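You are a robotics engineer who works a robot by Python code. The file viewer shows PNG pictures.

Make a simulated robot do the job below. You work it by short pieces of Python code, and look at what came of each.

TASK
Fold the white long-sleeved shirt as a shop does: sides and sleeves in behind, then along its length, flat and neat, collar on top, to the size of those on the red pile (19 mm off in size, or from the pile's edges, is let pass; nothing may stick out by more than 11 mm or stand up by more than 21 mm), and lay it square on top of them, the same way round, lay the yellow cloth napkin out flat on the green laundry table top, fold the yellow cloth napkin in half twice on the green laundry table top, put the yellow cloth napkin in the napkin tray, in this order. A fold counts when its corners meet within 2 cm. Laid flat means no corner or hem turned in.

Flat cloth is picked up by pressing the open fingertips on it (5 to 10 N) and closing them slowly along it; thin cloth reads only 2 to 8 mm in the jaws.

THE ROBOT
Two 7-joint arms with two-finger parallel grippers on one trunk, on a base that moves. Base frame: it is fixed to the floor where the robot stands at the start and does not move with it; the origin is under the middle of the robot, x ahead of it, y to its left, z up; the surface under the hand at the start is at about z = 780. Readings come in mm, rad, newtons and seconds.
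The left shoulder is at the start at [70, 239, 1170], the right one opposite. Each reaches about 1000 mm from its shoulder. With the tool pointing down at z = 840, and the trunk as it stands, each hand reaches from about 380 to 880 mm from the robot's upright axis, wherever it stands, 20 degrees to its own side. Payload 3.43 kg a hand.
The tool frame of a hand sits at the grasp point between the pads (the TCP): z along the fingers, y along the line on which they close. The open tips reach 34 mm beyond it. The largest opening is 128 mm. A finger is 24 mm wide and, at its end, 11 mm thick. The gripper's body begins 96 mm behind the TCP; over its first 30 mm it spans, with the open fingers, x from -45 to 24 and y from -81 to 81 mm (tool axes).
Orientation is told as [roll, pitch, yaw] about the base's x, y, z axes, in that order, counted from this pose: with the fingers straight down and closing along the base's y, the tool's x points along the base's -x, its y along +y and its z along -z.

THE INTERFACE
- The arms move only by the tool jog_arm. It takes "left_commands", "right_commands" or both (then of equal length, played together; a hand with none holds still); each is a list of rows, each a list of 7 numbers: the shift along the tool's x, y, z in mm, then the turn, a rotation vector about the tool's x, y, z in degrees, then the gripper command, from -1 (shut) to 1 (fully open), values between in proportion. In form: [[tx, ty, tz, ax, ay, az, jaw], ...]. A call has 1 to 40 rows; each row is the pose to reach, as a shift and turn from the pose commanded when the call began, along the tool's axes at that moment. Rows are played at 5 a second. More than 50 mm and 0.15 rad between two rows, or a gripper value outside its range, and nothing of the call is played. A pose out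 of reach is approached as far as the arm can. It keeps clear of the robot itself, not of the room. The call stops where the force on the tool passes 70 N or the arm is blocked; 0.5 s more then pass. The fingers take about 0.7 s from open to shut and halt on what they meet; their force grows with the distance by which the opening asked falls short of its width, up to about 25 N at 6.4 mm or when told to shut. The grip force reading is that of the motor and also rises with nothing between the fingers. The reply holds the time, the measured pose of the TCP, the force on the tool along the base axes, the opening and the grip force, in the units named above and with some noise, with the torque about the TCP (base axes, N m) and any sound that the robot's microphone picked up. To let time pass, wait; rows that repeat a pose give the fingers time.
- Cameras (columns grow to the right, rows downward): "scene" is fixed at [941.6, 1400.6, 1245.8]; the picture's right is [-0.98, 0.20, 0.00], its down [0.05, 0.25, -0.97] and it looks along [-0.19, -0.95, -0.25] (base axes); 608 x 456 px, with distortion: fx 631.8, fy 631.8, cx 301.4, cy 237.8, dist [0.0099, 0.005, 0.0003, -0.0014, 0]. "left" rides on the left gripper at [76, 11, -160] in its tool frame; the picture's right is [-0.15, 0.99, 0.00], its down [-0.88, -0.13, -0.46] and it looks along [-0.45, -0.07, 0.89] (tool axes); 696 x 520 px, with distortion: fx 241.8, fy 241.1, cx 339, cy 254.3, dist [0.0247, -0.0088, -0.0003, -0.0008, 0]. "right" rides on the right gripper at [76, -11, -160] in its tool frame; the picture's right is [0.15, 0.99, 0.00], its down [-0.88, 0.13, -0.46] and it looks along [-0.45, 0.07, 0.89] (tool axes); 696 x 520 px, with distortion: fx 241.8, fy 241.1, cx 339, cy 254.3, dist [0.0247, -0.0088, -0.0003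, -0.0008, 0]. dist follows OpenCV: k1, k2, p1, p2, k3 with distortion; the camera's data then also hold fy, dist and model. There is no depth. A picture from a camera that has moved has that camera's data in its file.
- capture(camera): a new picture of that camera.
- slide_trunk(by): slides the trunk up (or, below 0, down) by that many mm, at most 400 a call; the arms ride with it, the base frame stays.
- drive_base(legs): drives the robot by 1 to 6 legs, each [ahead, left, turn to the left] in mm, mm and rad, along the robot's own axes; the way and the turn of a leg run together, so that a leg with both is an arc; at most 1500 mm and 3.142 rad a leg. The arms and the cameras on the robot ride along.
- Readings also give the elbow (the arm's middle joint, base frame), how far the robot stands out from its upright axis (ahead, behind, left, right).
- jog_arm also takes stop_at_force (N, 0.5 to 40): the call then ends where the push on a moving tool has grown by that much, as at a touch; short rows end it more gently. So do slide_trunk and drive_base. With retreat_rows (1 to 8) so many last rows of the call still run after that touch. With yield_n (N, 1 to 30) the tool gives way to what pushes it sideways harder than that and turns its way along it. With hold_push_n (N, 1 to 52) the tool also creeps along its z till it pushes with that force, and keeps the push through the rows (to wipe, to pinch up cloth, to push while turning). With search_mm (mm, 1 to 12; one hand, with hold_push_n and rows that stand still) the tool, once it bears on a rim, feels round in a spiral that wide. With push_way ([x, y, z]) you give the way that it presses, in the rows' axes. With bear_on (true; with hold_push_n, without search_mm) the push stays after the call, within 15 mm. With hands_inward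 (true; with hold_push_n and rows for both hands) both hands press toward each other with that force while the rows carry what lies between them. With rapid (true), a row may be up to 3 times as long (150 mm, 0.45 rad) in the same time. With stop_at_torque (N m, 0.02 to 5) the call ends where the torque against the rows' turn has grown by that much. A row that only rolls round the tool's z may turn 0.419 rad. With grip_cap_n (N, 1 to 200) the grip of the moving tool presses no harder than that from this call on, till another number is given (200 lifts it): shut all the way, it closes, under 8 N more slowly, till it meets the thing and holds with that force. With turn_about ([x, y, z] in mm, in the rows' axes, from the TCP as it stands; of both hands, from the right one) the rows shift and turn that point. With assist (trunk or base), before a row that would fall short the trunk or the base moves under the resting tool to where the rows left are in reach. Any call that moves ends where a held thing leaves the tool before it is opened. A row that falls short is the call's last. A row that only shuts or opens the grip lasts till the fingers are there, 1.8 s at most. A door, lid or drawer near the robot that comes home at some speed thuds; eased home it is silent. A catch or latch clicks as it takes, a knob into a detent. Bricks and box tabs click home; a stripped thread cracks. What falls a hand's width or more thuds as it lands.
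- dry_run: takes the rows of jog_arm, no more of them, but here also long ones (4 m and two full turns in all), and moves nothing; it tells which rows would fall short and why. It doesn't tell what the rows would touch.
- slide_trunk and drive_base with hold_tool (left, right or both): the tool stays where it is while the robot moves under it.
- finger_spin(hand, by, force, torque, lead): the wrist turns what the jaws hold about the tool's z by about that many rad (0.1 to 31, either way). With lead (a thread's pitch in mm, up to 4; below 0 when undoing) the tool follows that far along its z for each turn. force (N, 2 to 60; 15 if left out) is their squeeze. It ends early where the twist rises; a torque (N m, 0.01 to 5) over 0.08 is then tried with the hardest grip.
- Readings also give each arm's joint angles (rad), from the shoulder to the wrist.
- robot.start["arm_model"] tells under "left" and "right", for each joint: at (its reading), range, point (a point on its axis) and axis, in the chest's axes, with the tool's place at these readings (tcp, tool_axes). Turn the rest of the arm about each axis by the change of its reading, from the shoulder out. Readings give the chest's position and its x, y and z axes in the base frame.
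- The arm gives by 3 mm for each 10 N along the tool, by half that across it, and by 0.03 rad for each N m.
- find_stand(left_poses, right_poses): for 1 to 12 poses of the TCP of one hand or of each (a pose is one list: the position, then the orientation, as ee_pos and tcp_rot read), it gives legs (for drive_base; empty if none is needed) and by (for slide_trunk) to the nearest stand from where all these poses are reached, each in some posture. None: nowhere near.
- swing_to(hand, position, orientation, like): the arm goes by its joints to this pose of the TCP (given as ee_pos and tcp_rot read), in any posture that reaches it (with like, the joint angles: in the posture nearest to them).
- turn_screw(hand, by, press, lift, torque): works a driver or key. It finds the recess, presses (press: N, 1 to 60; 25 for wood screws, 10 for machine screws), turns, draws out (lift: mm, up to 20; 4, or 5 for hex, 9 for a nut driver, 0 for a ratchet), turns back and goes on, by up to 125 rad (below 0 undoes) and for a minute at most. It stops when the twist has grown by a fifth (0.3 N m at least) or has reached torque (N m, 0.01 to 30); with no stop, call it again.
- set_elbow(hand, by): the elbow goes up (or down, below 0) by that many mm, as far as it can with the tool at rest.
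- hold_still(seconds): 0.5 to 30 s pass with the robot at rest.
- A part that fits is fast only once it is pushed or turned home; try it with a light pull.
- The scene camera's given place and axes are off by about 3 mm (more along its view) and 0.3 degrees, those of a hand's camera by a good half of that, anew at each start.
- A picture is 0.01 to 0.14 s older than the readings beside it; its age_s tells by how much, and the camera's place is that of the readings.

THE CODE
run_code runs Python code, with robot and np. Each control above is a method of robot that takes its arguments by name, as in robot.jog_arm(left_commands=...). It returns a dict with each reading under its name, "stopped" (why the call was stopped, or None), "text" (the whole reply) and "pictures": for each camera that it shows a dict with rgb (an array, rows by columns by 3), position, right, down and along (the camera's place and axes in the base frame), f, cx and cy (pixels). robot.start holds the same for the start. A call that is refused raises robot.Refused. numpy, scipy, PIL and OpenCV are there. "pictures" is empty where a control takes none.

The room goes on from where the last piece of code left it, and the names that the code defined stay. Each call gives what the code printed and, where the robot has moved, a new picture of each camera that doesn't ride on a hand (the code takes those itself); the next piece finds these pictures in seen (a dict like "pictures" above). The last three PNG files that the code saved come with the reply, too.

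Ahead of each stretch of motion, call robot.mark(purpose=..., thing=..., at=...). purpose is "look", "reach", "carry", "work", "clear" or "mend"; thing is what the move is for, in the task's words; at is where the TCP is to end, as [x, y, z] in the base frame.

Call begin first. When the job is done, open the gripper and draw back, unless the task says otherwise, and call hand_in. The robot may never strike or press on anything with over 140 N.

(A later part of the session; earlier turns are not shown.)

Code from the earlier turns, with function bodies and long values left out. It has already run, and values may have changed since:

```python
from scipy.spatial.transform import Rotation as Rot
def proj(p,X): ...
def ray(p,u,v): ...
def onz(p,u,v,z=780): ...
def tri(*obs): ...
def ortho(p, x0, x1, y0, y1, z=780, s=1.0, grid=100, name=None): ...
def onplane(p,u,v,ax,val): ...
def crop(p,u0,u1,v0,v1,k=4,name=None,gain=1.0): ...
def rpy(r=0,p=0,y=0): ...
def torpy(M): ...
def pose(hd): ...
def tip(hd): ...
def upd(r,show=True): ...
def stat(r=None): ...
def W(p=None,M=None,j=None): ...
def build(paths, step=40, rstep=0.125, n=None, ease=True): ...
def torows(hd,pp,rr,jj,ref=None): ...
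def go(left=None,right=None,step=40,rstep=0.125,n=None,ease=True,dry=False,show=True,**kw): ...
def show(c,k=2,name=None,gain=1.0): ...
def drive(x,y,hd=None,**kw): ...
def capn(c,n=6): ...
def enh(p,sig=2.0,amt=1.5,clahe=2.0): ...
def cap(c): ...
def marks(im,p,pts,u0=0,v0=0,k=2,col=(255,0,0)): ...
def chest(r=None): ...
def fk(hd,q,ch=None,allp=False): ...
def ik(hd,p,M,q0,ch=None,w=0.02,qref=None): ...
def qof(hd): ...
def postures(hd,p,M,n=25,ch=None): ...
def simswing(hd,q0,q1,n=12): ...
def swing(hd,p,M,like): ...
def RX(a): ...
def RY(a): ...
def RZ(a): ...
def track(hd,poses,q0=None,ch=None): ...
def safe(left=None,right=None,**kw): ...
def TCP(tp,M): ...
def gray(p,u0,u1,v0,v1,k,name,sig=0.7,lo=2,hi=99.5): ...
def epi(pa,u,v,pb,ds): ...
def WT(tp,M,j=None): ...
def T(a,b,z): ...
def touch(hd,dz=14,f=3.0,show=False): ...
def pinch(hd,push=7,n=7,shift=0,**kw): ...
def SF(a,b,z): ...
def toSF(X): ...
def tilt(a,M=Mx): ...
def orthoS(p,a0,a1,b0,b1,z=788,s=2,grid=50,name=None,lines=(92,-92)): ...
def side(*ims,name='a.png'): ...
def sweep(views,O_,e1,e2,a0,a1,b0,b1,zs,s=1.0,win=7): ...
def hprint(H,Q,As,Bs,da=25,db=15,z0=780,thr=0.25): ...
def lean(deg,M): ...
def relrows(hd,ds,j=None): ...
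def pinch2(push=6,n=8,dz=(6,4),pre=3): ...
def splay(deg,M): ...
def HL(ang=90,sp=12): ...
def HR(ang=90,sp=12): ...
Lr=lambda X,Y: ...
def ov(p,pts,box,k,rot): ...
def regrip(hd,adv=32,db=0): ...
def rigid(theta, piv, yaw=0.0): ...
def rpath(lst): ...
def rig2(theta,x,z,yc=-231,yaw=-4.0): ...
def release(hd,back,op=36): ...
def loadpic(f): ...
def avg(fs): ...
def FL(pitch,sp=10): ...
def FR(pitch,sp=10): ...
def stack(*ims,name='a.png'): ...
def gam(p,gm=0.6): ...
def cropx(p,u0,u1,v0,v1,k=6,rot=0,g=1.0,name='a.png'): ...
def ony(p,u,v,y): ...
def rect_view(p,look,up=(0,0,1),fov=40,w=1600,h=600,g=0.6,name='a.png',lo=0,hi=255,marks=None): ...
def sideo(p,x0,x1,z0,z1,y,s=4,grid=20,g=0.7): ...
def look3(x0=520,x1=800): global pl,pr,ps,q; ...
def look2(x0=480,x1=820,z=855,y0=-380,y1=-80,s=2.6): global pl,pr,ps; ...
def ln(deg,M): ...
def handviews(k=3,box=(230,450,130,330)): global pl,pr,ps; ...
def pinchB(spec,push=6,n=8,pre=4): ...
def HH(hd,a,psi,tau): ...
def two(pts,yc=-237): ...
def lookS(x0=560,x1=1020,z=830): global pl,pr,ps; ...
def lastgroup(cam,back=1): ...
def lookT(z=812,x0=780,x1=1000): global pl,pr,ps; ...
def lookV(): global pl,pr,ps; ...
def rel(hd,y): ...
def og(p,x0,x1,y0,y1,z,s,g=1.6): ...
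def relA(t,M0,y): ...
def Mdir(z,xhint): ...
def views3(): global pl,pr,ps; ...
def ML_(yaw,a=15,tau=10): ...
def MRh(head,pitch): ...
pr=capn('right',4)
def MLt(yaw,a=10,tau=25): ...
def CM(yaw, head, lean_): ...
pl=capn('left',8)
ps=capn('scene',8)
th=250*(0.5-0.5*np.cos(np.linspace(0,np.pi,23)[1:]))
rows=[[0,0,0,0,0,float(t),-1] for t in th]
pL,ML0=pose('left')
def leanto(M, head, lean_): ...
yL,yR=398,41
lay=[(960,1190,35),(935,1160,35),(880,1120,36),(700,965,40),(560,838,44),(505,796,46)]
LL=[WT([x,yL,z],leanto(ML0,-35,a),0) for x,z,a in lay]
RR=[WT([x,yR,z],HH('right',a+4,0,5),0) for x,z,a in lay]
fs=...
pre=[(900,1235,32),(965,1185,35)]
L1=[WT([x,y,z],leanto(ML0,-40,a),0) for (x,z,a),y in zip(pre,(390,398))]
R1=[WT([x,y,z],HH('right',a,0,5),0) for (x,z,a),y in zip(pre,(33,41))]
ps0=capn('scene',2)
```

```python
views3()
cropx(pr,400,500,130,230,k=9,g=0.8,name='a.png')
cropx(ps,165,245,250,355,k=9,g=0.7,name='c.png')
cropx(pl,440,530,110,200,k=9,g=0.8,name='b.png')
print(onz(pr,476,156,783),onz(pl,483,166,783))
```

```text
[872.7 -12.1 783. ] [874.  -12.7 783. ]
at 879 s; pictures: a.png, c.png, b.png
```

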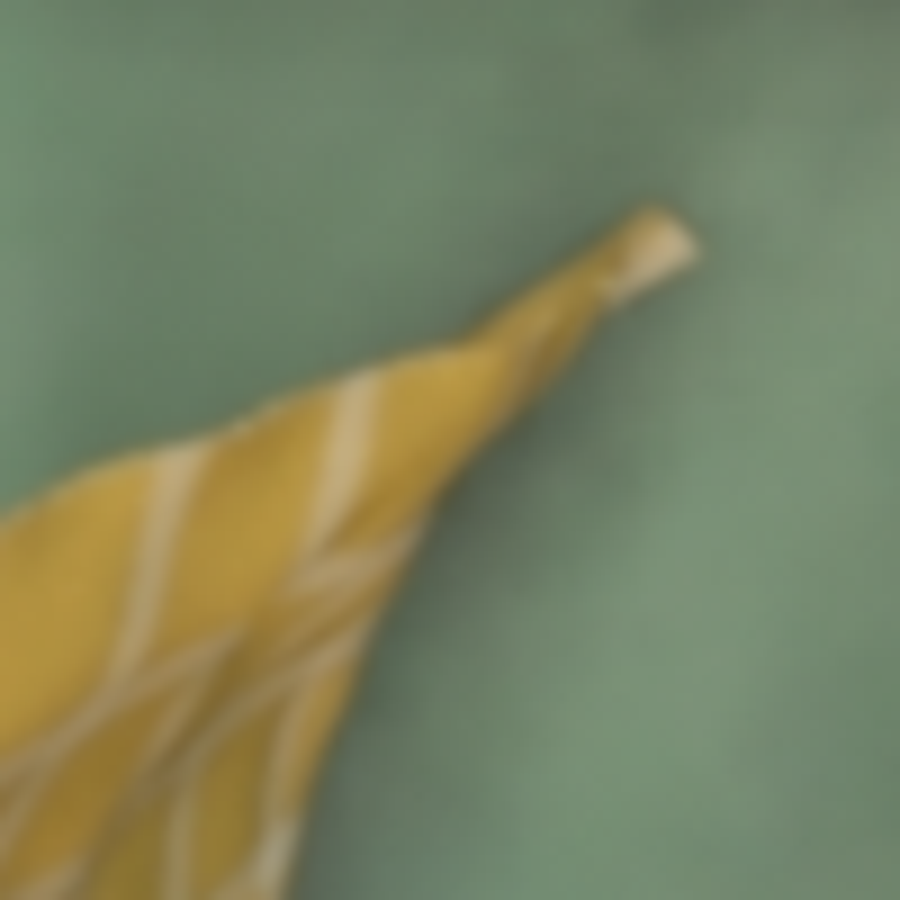

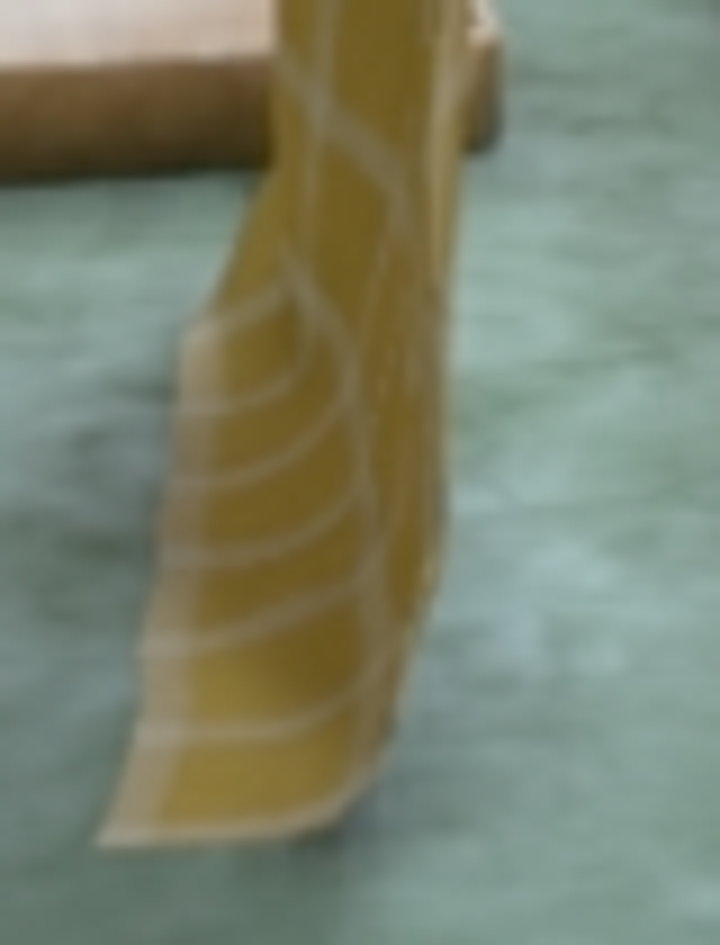

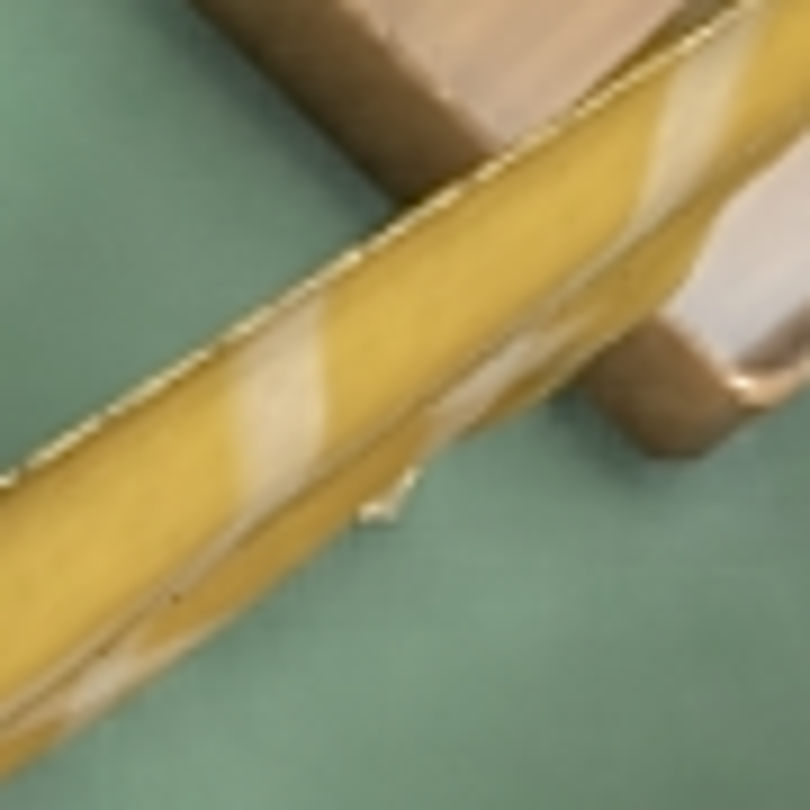

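```python
robot.mark(purpose='work',thing='yellow cloth napkin',at=[845,220,1170])
r=go(left=[WT([876,398,1134],leanto(ML0,-35,36),0),WT([858,398,1140],leanto(ML0,-35,36),0)],right=[WT([876,41,1140],HH('right',40,0,5),0),WT([856,41,1148],HH('right',40,0,5),0)],step=10)
print(tip('left'),tip('right'),np.linalg.norm(tip('left')-tip('right')))
views3()
cropx(pr,380,500,130,250,k=8,g=0.8,name='a.png')
cropx(ps,165,265,250,355,k=9,g=0.7,name='c.png')
cropx(pl,420,530,110,220,k=8,g=0.8,name='b.png')
```

```text
t 881.2 stopped: None base [171.2, 137.0, -0.004] chestz 1409.1
  left [838.7, 411.1, 1167.9] [5.0, 35.8, 153.5] F [0.9, -2.0, 0.2] open 1.6 gf 9.2 elb [484.1, 729.8, 1383.2]
  right [837.0, 36.7, 1174.6] [-40.3, -3.8, 93.1] F [0.1, 2.0, -1.8] open 1.8 gf 25.5 elb [609.5, -315.3, 1366.1]
  > left joints allow a turn about the tool's z of: [0.349, -5.76]
  > right joints allow a turn about the tool's z of: [4.363, -3.665]
[ 855.1  399.6 1140.4] [ 858.9   39.6 1148.7] 360.11571751313494
at 883 s; pictures: scene, a.png, c.png, b.png
```

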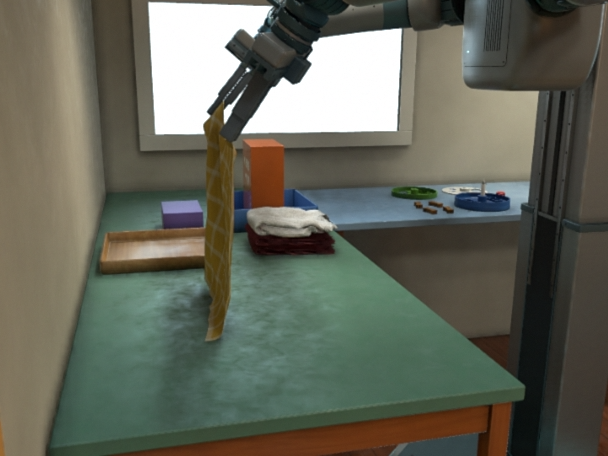

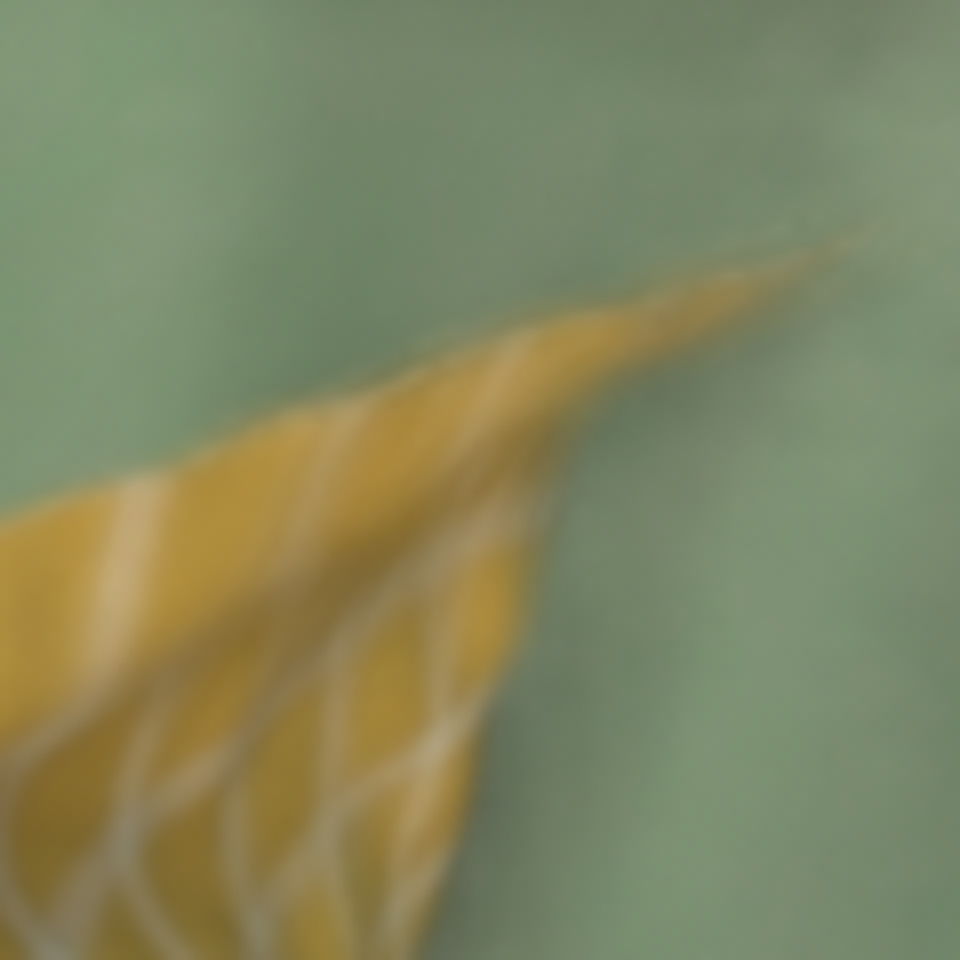

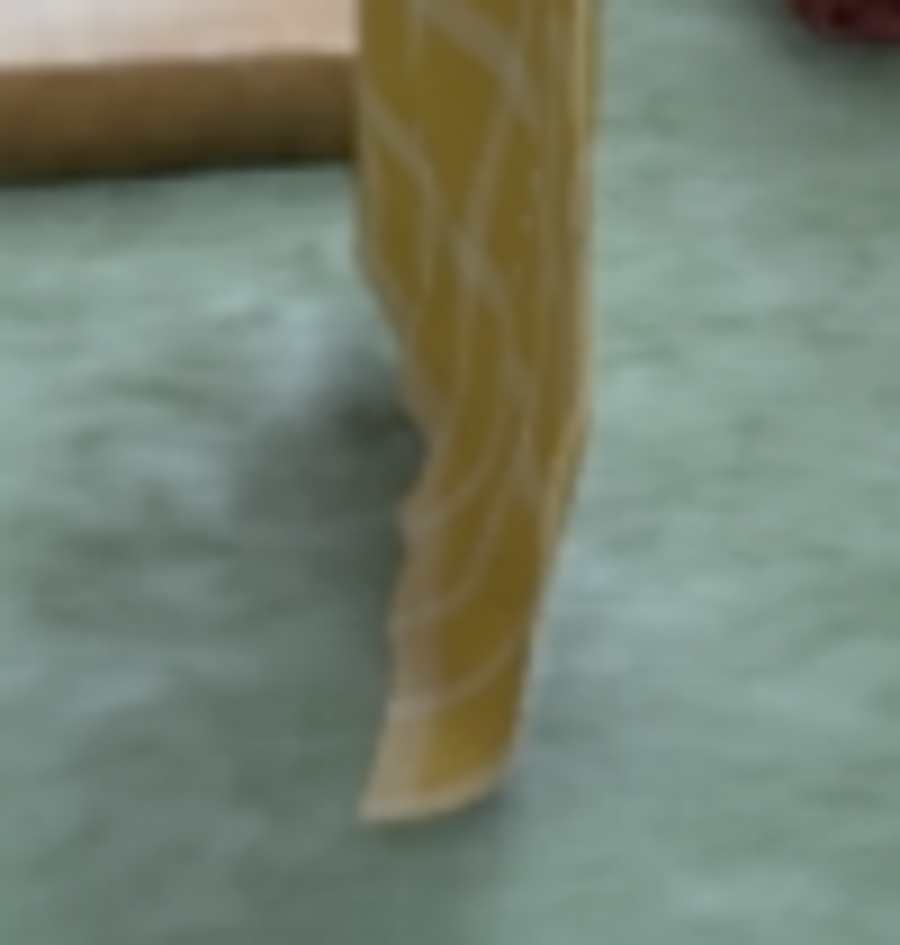

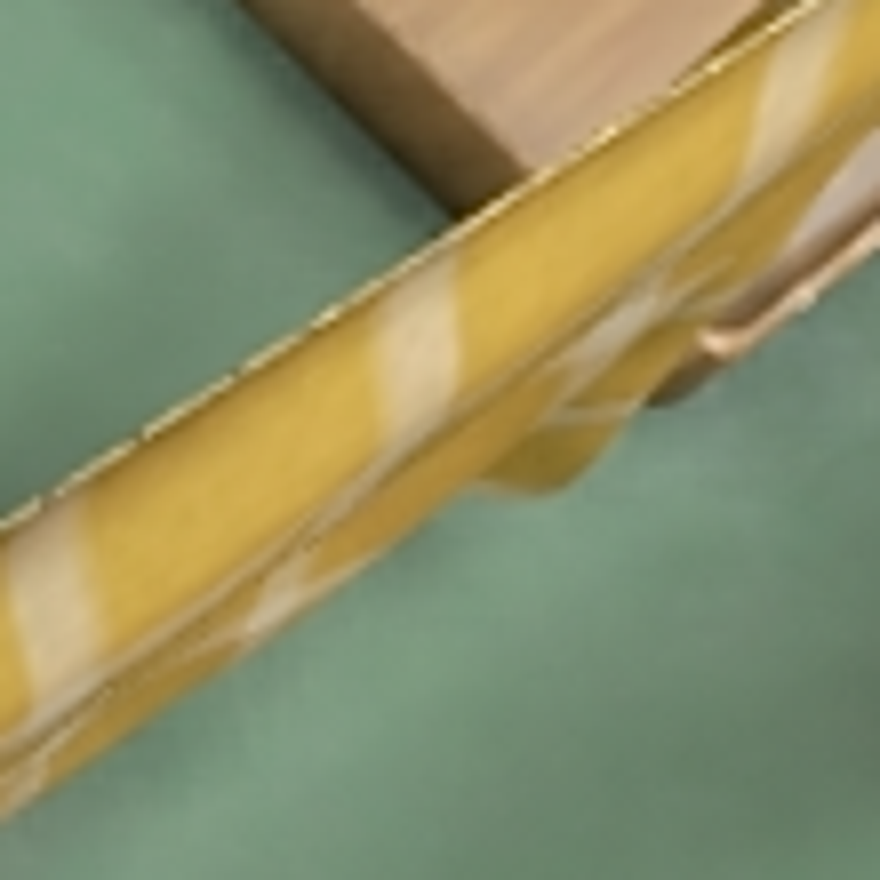

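```python
robot.mark(purpose='mend',thing='yellow cloth napkin',at=[975,225,1205])
yL,yR=404,47
ML1=leanto(ML0,-35,33); MR1=HH('right',30,0,5)
r=safe(left=[WT([875,401,1175],ML1,0),WT([990,yL,1178],ML1,0)],right=[WT([875,44,1180],HH('right',36,0,5),0),WT([990,yR,1182],MR1,0)],step=18)
upd(robot.hold_still(seconds=1.5),False)
print(tip('left'),tip('right'),np.linalg.norm(tip('left')-tip('right')))
views3()
cropx(ps,110,270,200,355,k=6,g=0.7,name='c.png')
```

```text
dry 10 every row is in reach
t 886.2 stopped: None base [171.2, 137.0, -0.004] chestz 1410.8
  left [971.9, 413.3, 1206.2] [4.1, 32.6, 153.1] F [0.2, -0.8, 0.1] open 1.6 gf 9.1 elb [568.3, 658.2, 1411.8]
  right [970.9, 45.4, 1210.5] [-30.0, -4.5, 92.7] F [0.3, -0.4, -0.7] open 1.8 gf 24.6 elb [646.9, -246.5, 1403.1]
  > left hand out of reach, approached as far as the arm can: row 10 (row 10: joint 7 at its end (1 is at the shoulder); short by 5.0 mm and 0.0 rad)
  > left joints allow a turn about the tool's z of: [0.0, -5.934]
  > right joints allow a turn about the tool's z of: [4.538, -2.443]
[ 987.2  403.  1177.7] [ 987.7   48.7 1181.1] 354.3166662746758
at 891 s; pictures: scene, a.png, b.png, c.png
```

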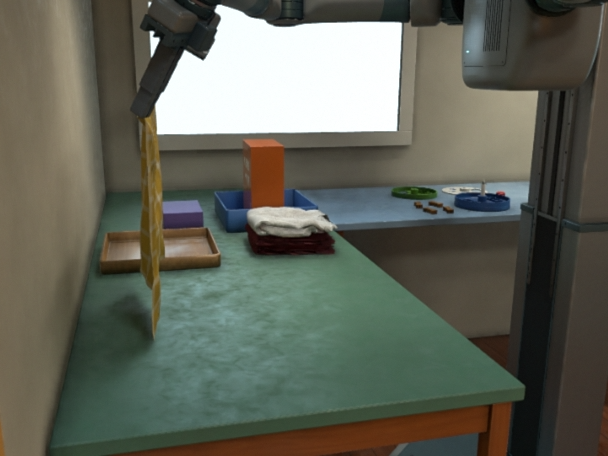

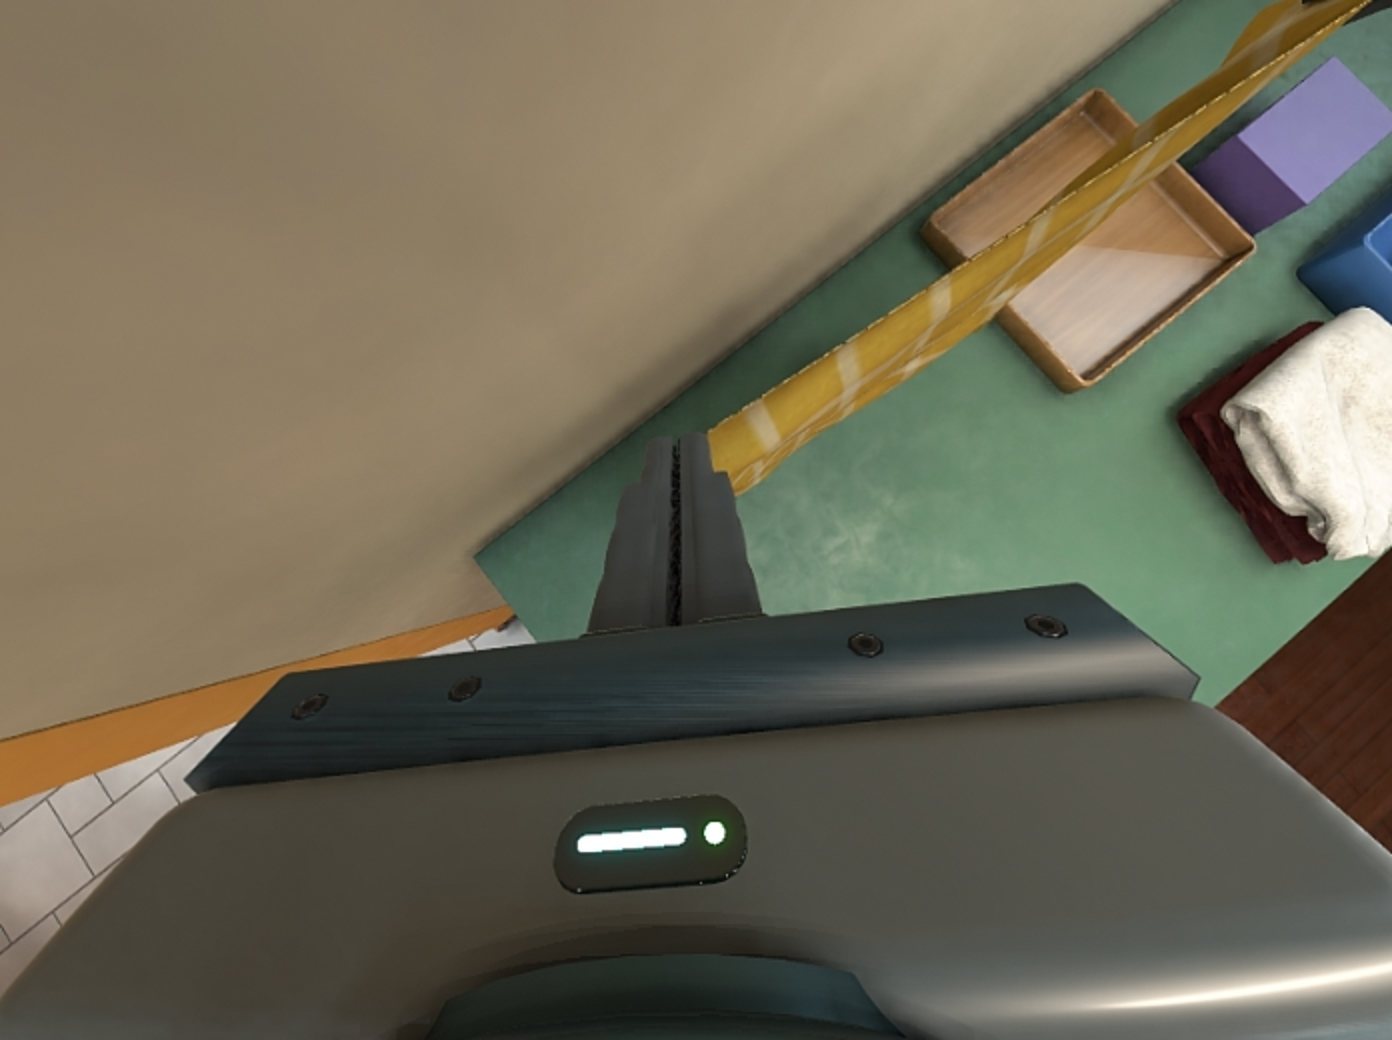

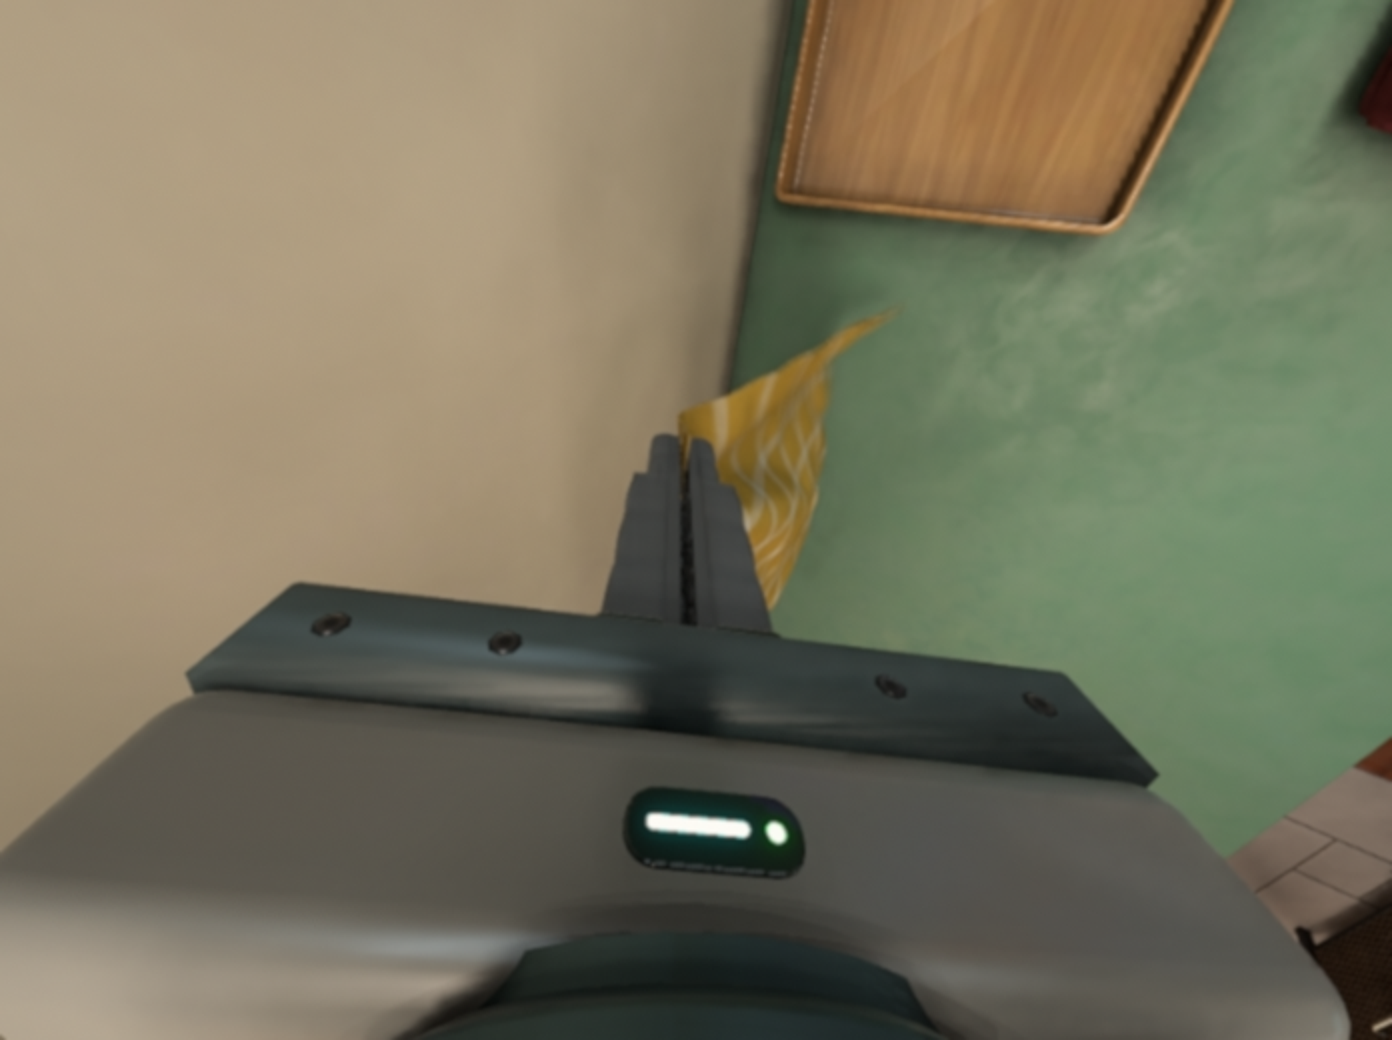

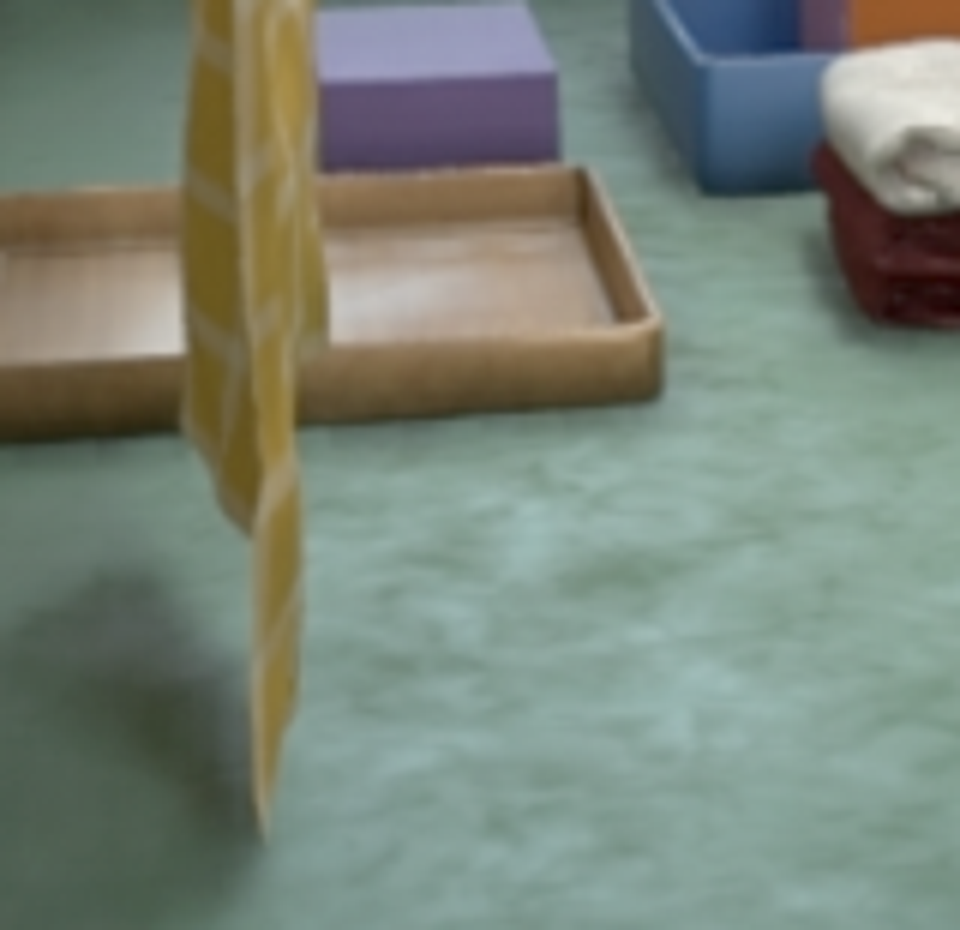

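```python
robot.mark(purpose='work',thing='yellow cloth napkin',at=[530,225,862])
seq=[(905,1142,34),(810,1078,35),(730,1008,37),(665,945,39),(615,895,41),(580,860,43),(560,841,44),(555,836,44)]
rl=Rot.from_euler('z',-5,degrees=True).as_matrix()
def mkrows(hd,ws):
    return torows(hd,np.array([w[0] for w in ws]),Rot.from_matrix(np.array([w[1] for w in ws])),np.array([w[2] for w in ws],float))
Lw=[WT([x,404,z],leanto(ML0,-35,a)@rl,0) for x,z,a in seq]; Rw=[WT([x,48,z],HH('right',a+(a-34)*0.4,0,5),0) for x,z,a in seq]
lr,rr_=mkrows('left',Lw),mkrows('right',Rw)
d=robot.dry_run(left_commands=lr,right_commands=rr_); print(d['text'])
if 'every row' in d['text']:
    r=upd(robot.jog_arm(left_commands=lr,right_commands=rr_,rapid=True))
print(tip('left'),tip('right'),np.linalg.norm(tip('left')-tip('right')))
views3()
cropx(ps,150,450,230,380,k=5,g=0.7,name='c.png')
```

```text
every row is in reach
t 893.2 stopped: None base [171.2, 137.0, -0.004] chestz 1410.5
  left [535.6, 420.6, 860.7] [11.6, 42.9, 161.6] F [0.0, -0.9, 0.8] open 1.6 gf 9.4 elb [309.5, 763.7, 1241.1]
  right [530.3, 44.3, 860.0] [-48.0, -3.3, 93.6] F [0.4, 1.2, -0.9] open 1.8 gf 24.7 elb [484.5, -277.3, 1102.6]
  > left joints allow a turn about the tool's z of: [1.92, -6.283]
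  > right joints allow a turn about the tool's z of: [4.363, -3.84]
[554.9 407.  836.3] [555.4  47.2 837.3] 359.80173707196025
at 893 s; pictures: scene, a.png, b.png, c.png
```

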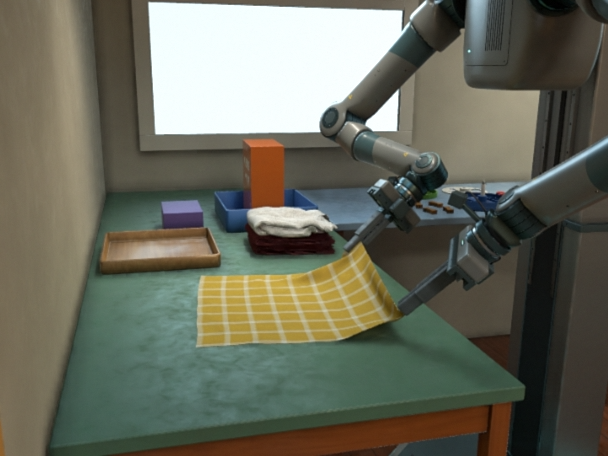

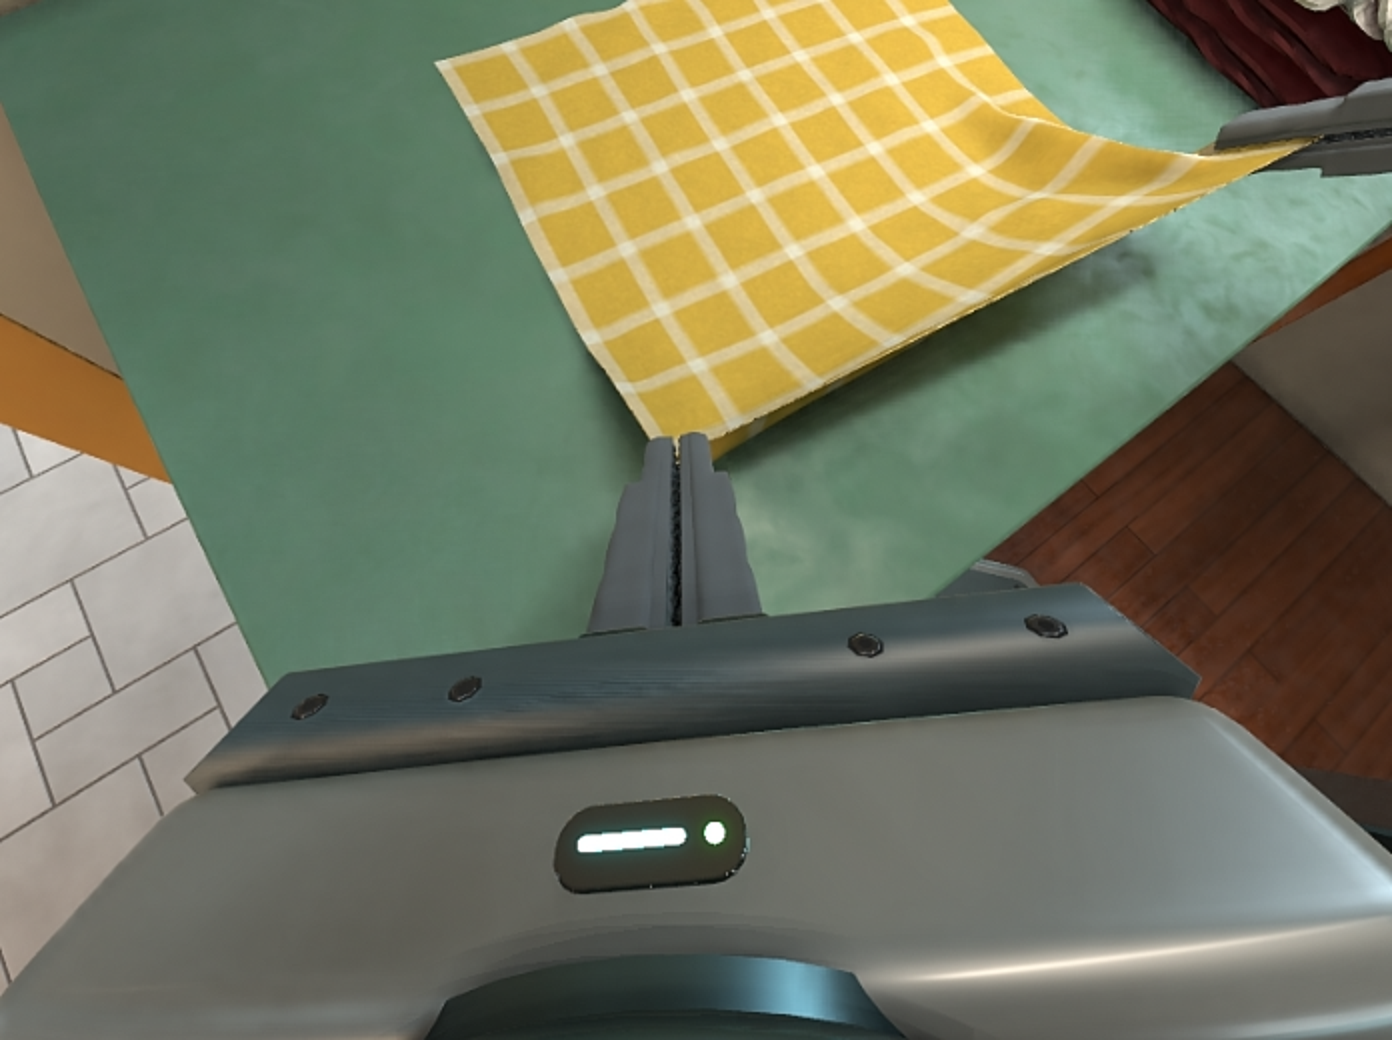

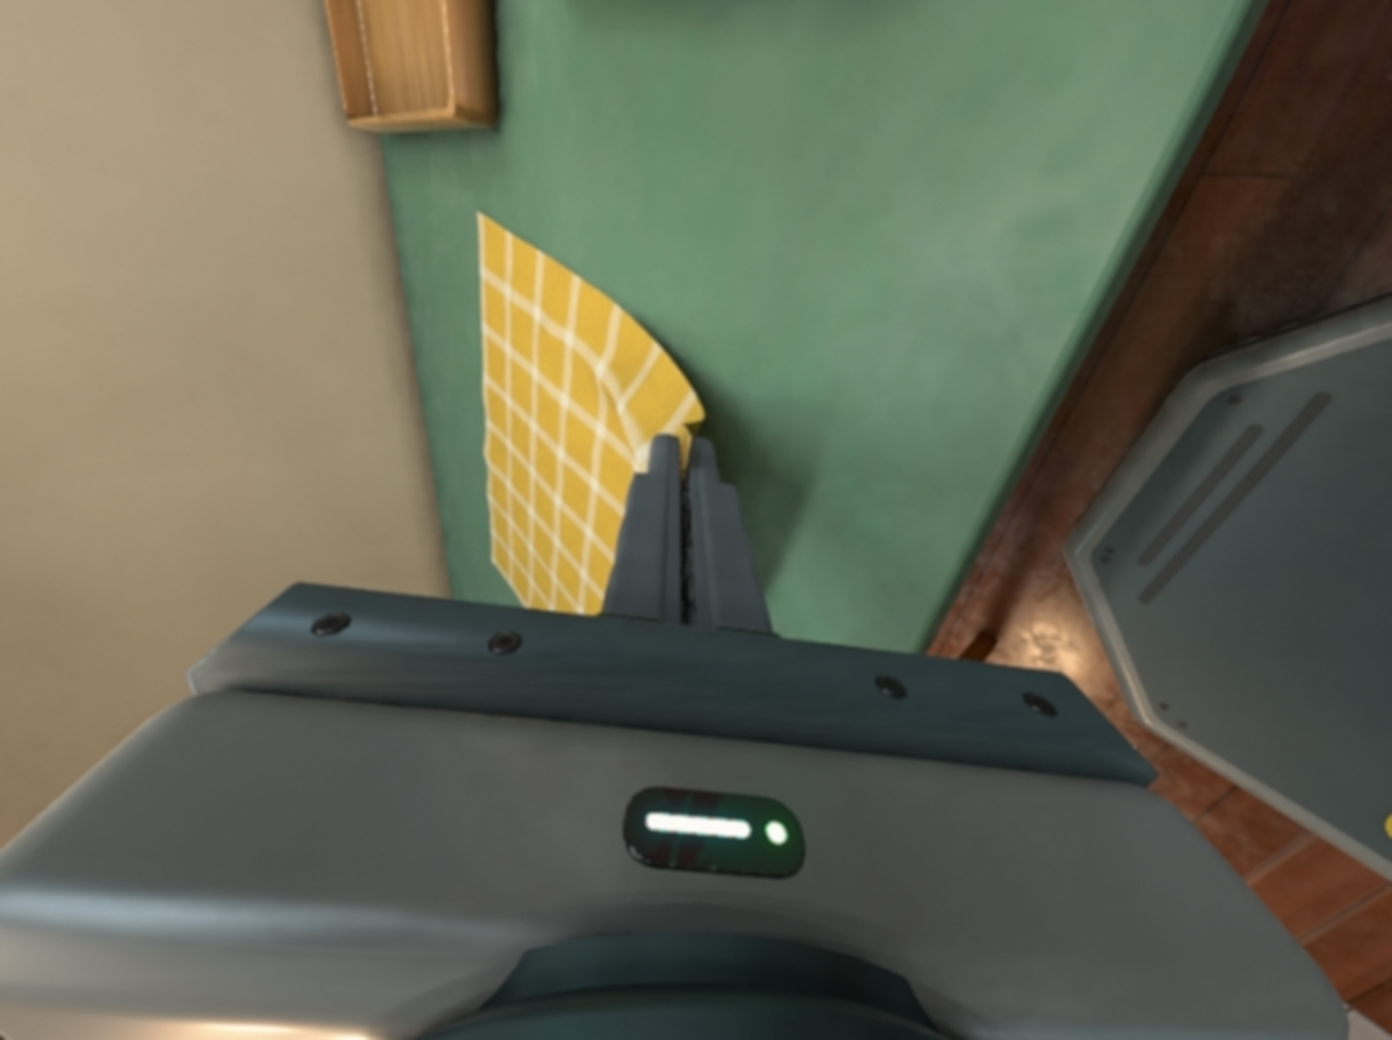

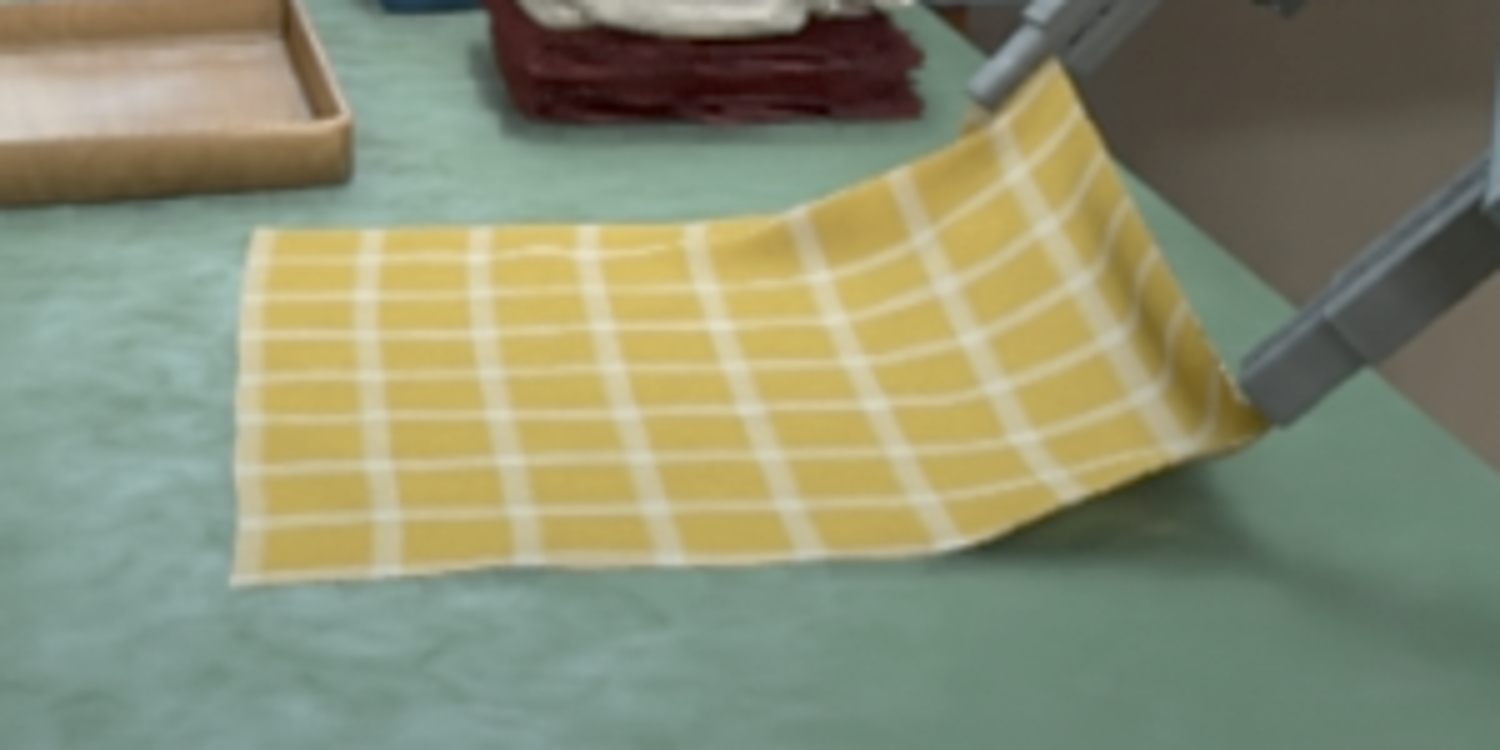

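```python
side(og(pl,480,940,-20,460,781,2,g=1),og(pr,480,940,-20,460,781,2,g=1),name='a.png')
print(onz(pl,217.5,31,781),onz(pr,239,106,781),onz(pr,246,282,781),onz(ps,196.3,346.8,781),onz(ps,200.5,276,781))
cropx(pl,290,380,170,260,k=9,g=0.8,name='b.png')
cropx(pl,570,696,40,110,k=9,g=0.8,name='c.png')
```

```text
[919.  375.4 781. ] [882.2 -12.7 781. ] [908.1 377.7 781. ] [914.4 361.  781. ] [887.1 -40.3 781. ]
at 893 s; pictures: a.png, b.png, c.png
```

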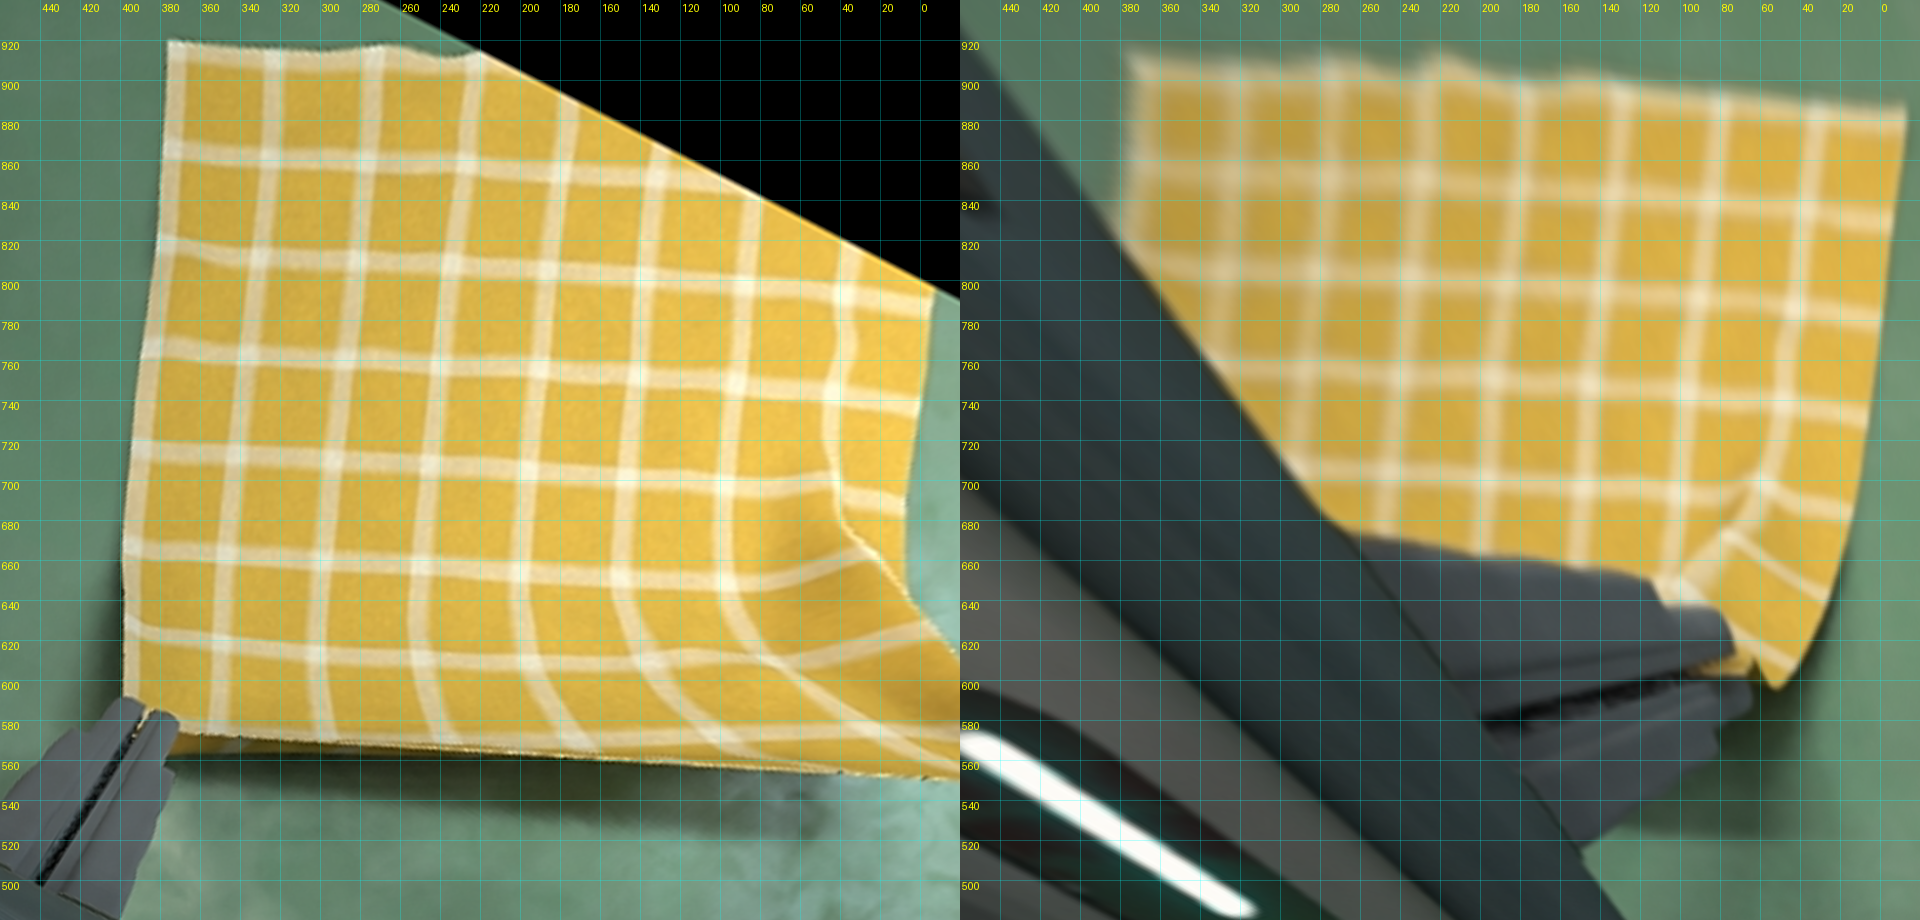

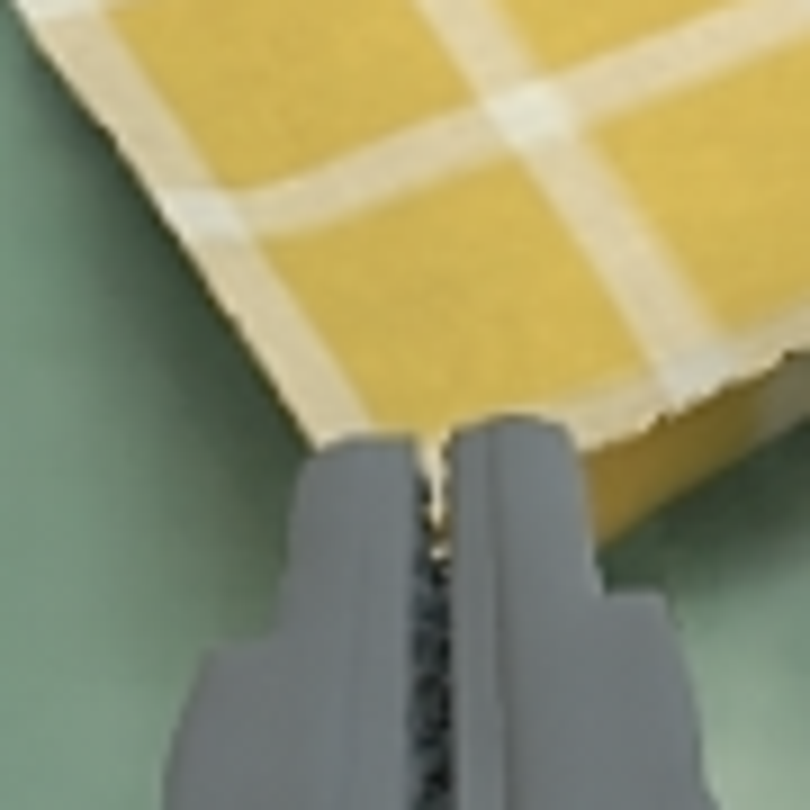

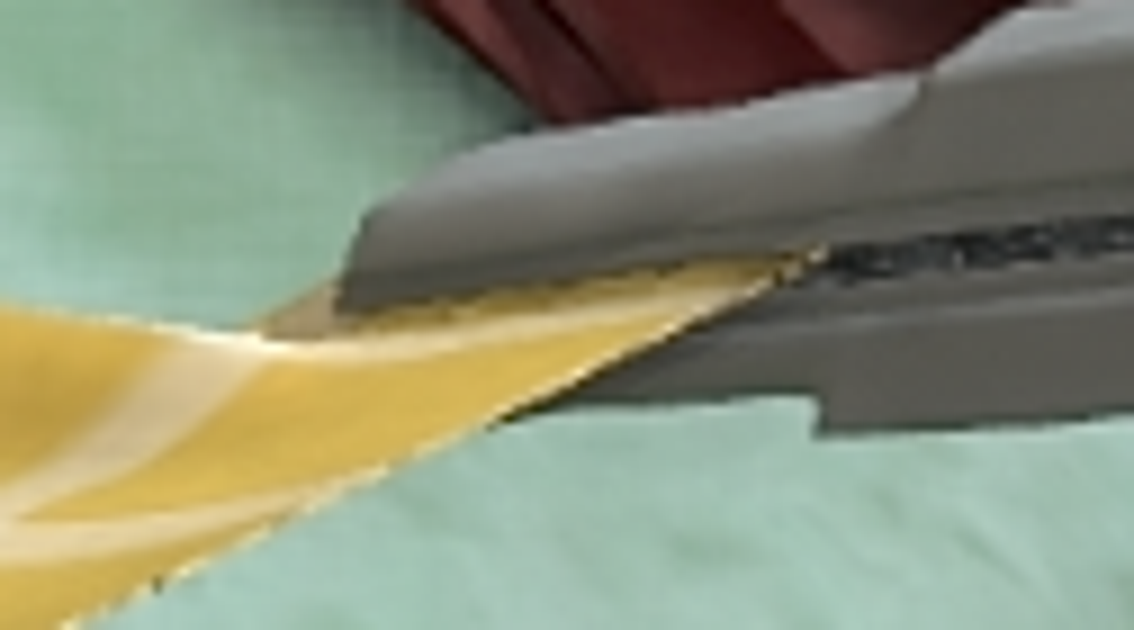

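```python
robot.mark(purpose='carry',thing='yellow cloth napkin',at=[495,225,815])
ML2=leanto(ML0,-40,46)@rl@Rot.from_euler('z',50,degrees=True).as_matrix(); ML3=leanto(ML0,-42,50)@rl@Rot.from_euler('z',100,degrees=True).as_matrix()
print(ML3.round(2))
MR3=HH('right',52,0,0)
r=safe(left=[WT([535,405,812],ML2,0),WT([521,404,794],ML3,0)],right=[WT([530,45,812],HH('right',50,0,3),0),WT([511,43,794],MR3,0)],step=12,rstep=0.14)
print(tip('left'),tip('right'),np.linalg.norm(tip('left')-tip('right')))
views3()
cropx(ps,150,450,230,380,k=5,g=0.7,name='c.png')
```

```text
[[-0.6  -0.56  0.57]
 [-0.8   0.32 -0.51]
 [ 0.11 -0.76 -0.64]]
dry 14 every row is in reach
t 897.1 stopped: None base [171.2, 137.0, -0.004] chestz 1409.9
  left [500.1, 420.7, 816.9] [-49.7, 5.8, 53.1] F [-0.1, -0.2, 0.0] open 1.6 gf 8.8 elb [326.0, 756.2, 1225.6]
  right [484.8, 43.3, 815.8] [-51.9, 0.1, 90.1] F [-0.1, -0.7, 0.3] open 1.8 gf 24.9 elb [415.1, -262.2, 1052.4]
  > left joints allow a turn about the tool's z of: [0.524, -6.283]
  > right joints allow a turn about the tool's z of: [4.014, -3.84]
[519.5 403.3 795. ] [511.6  43.3 794.8] 360.08672566480425
at 897 s; pictures: scene, a.png, b.png, c.png
```

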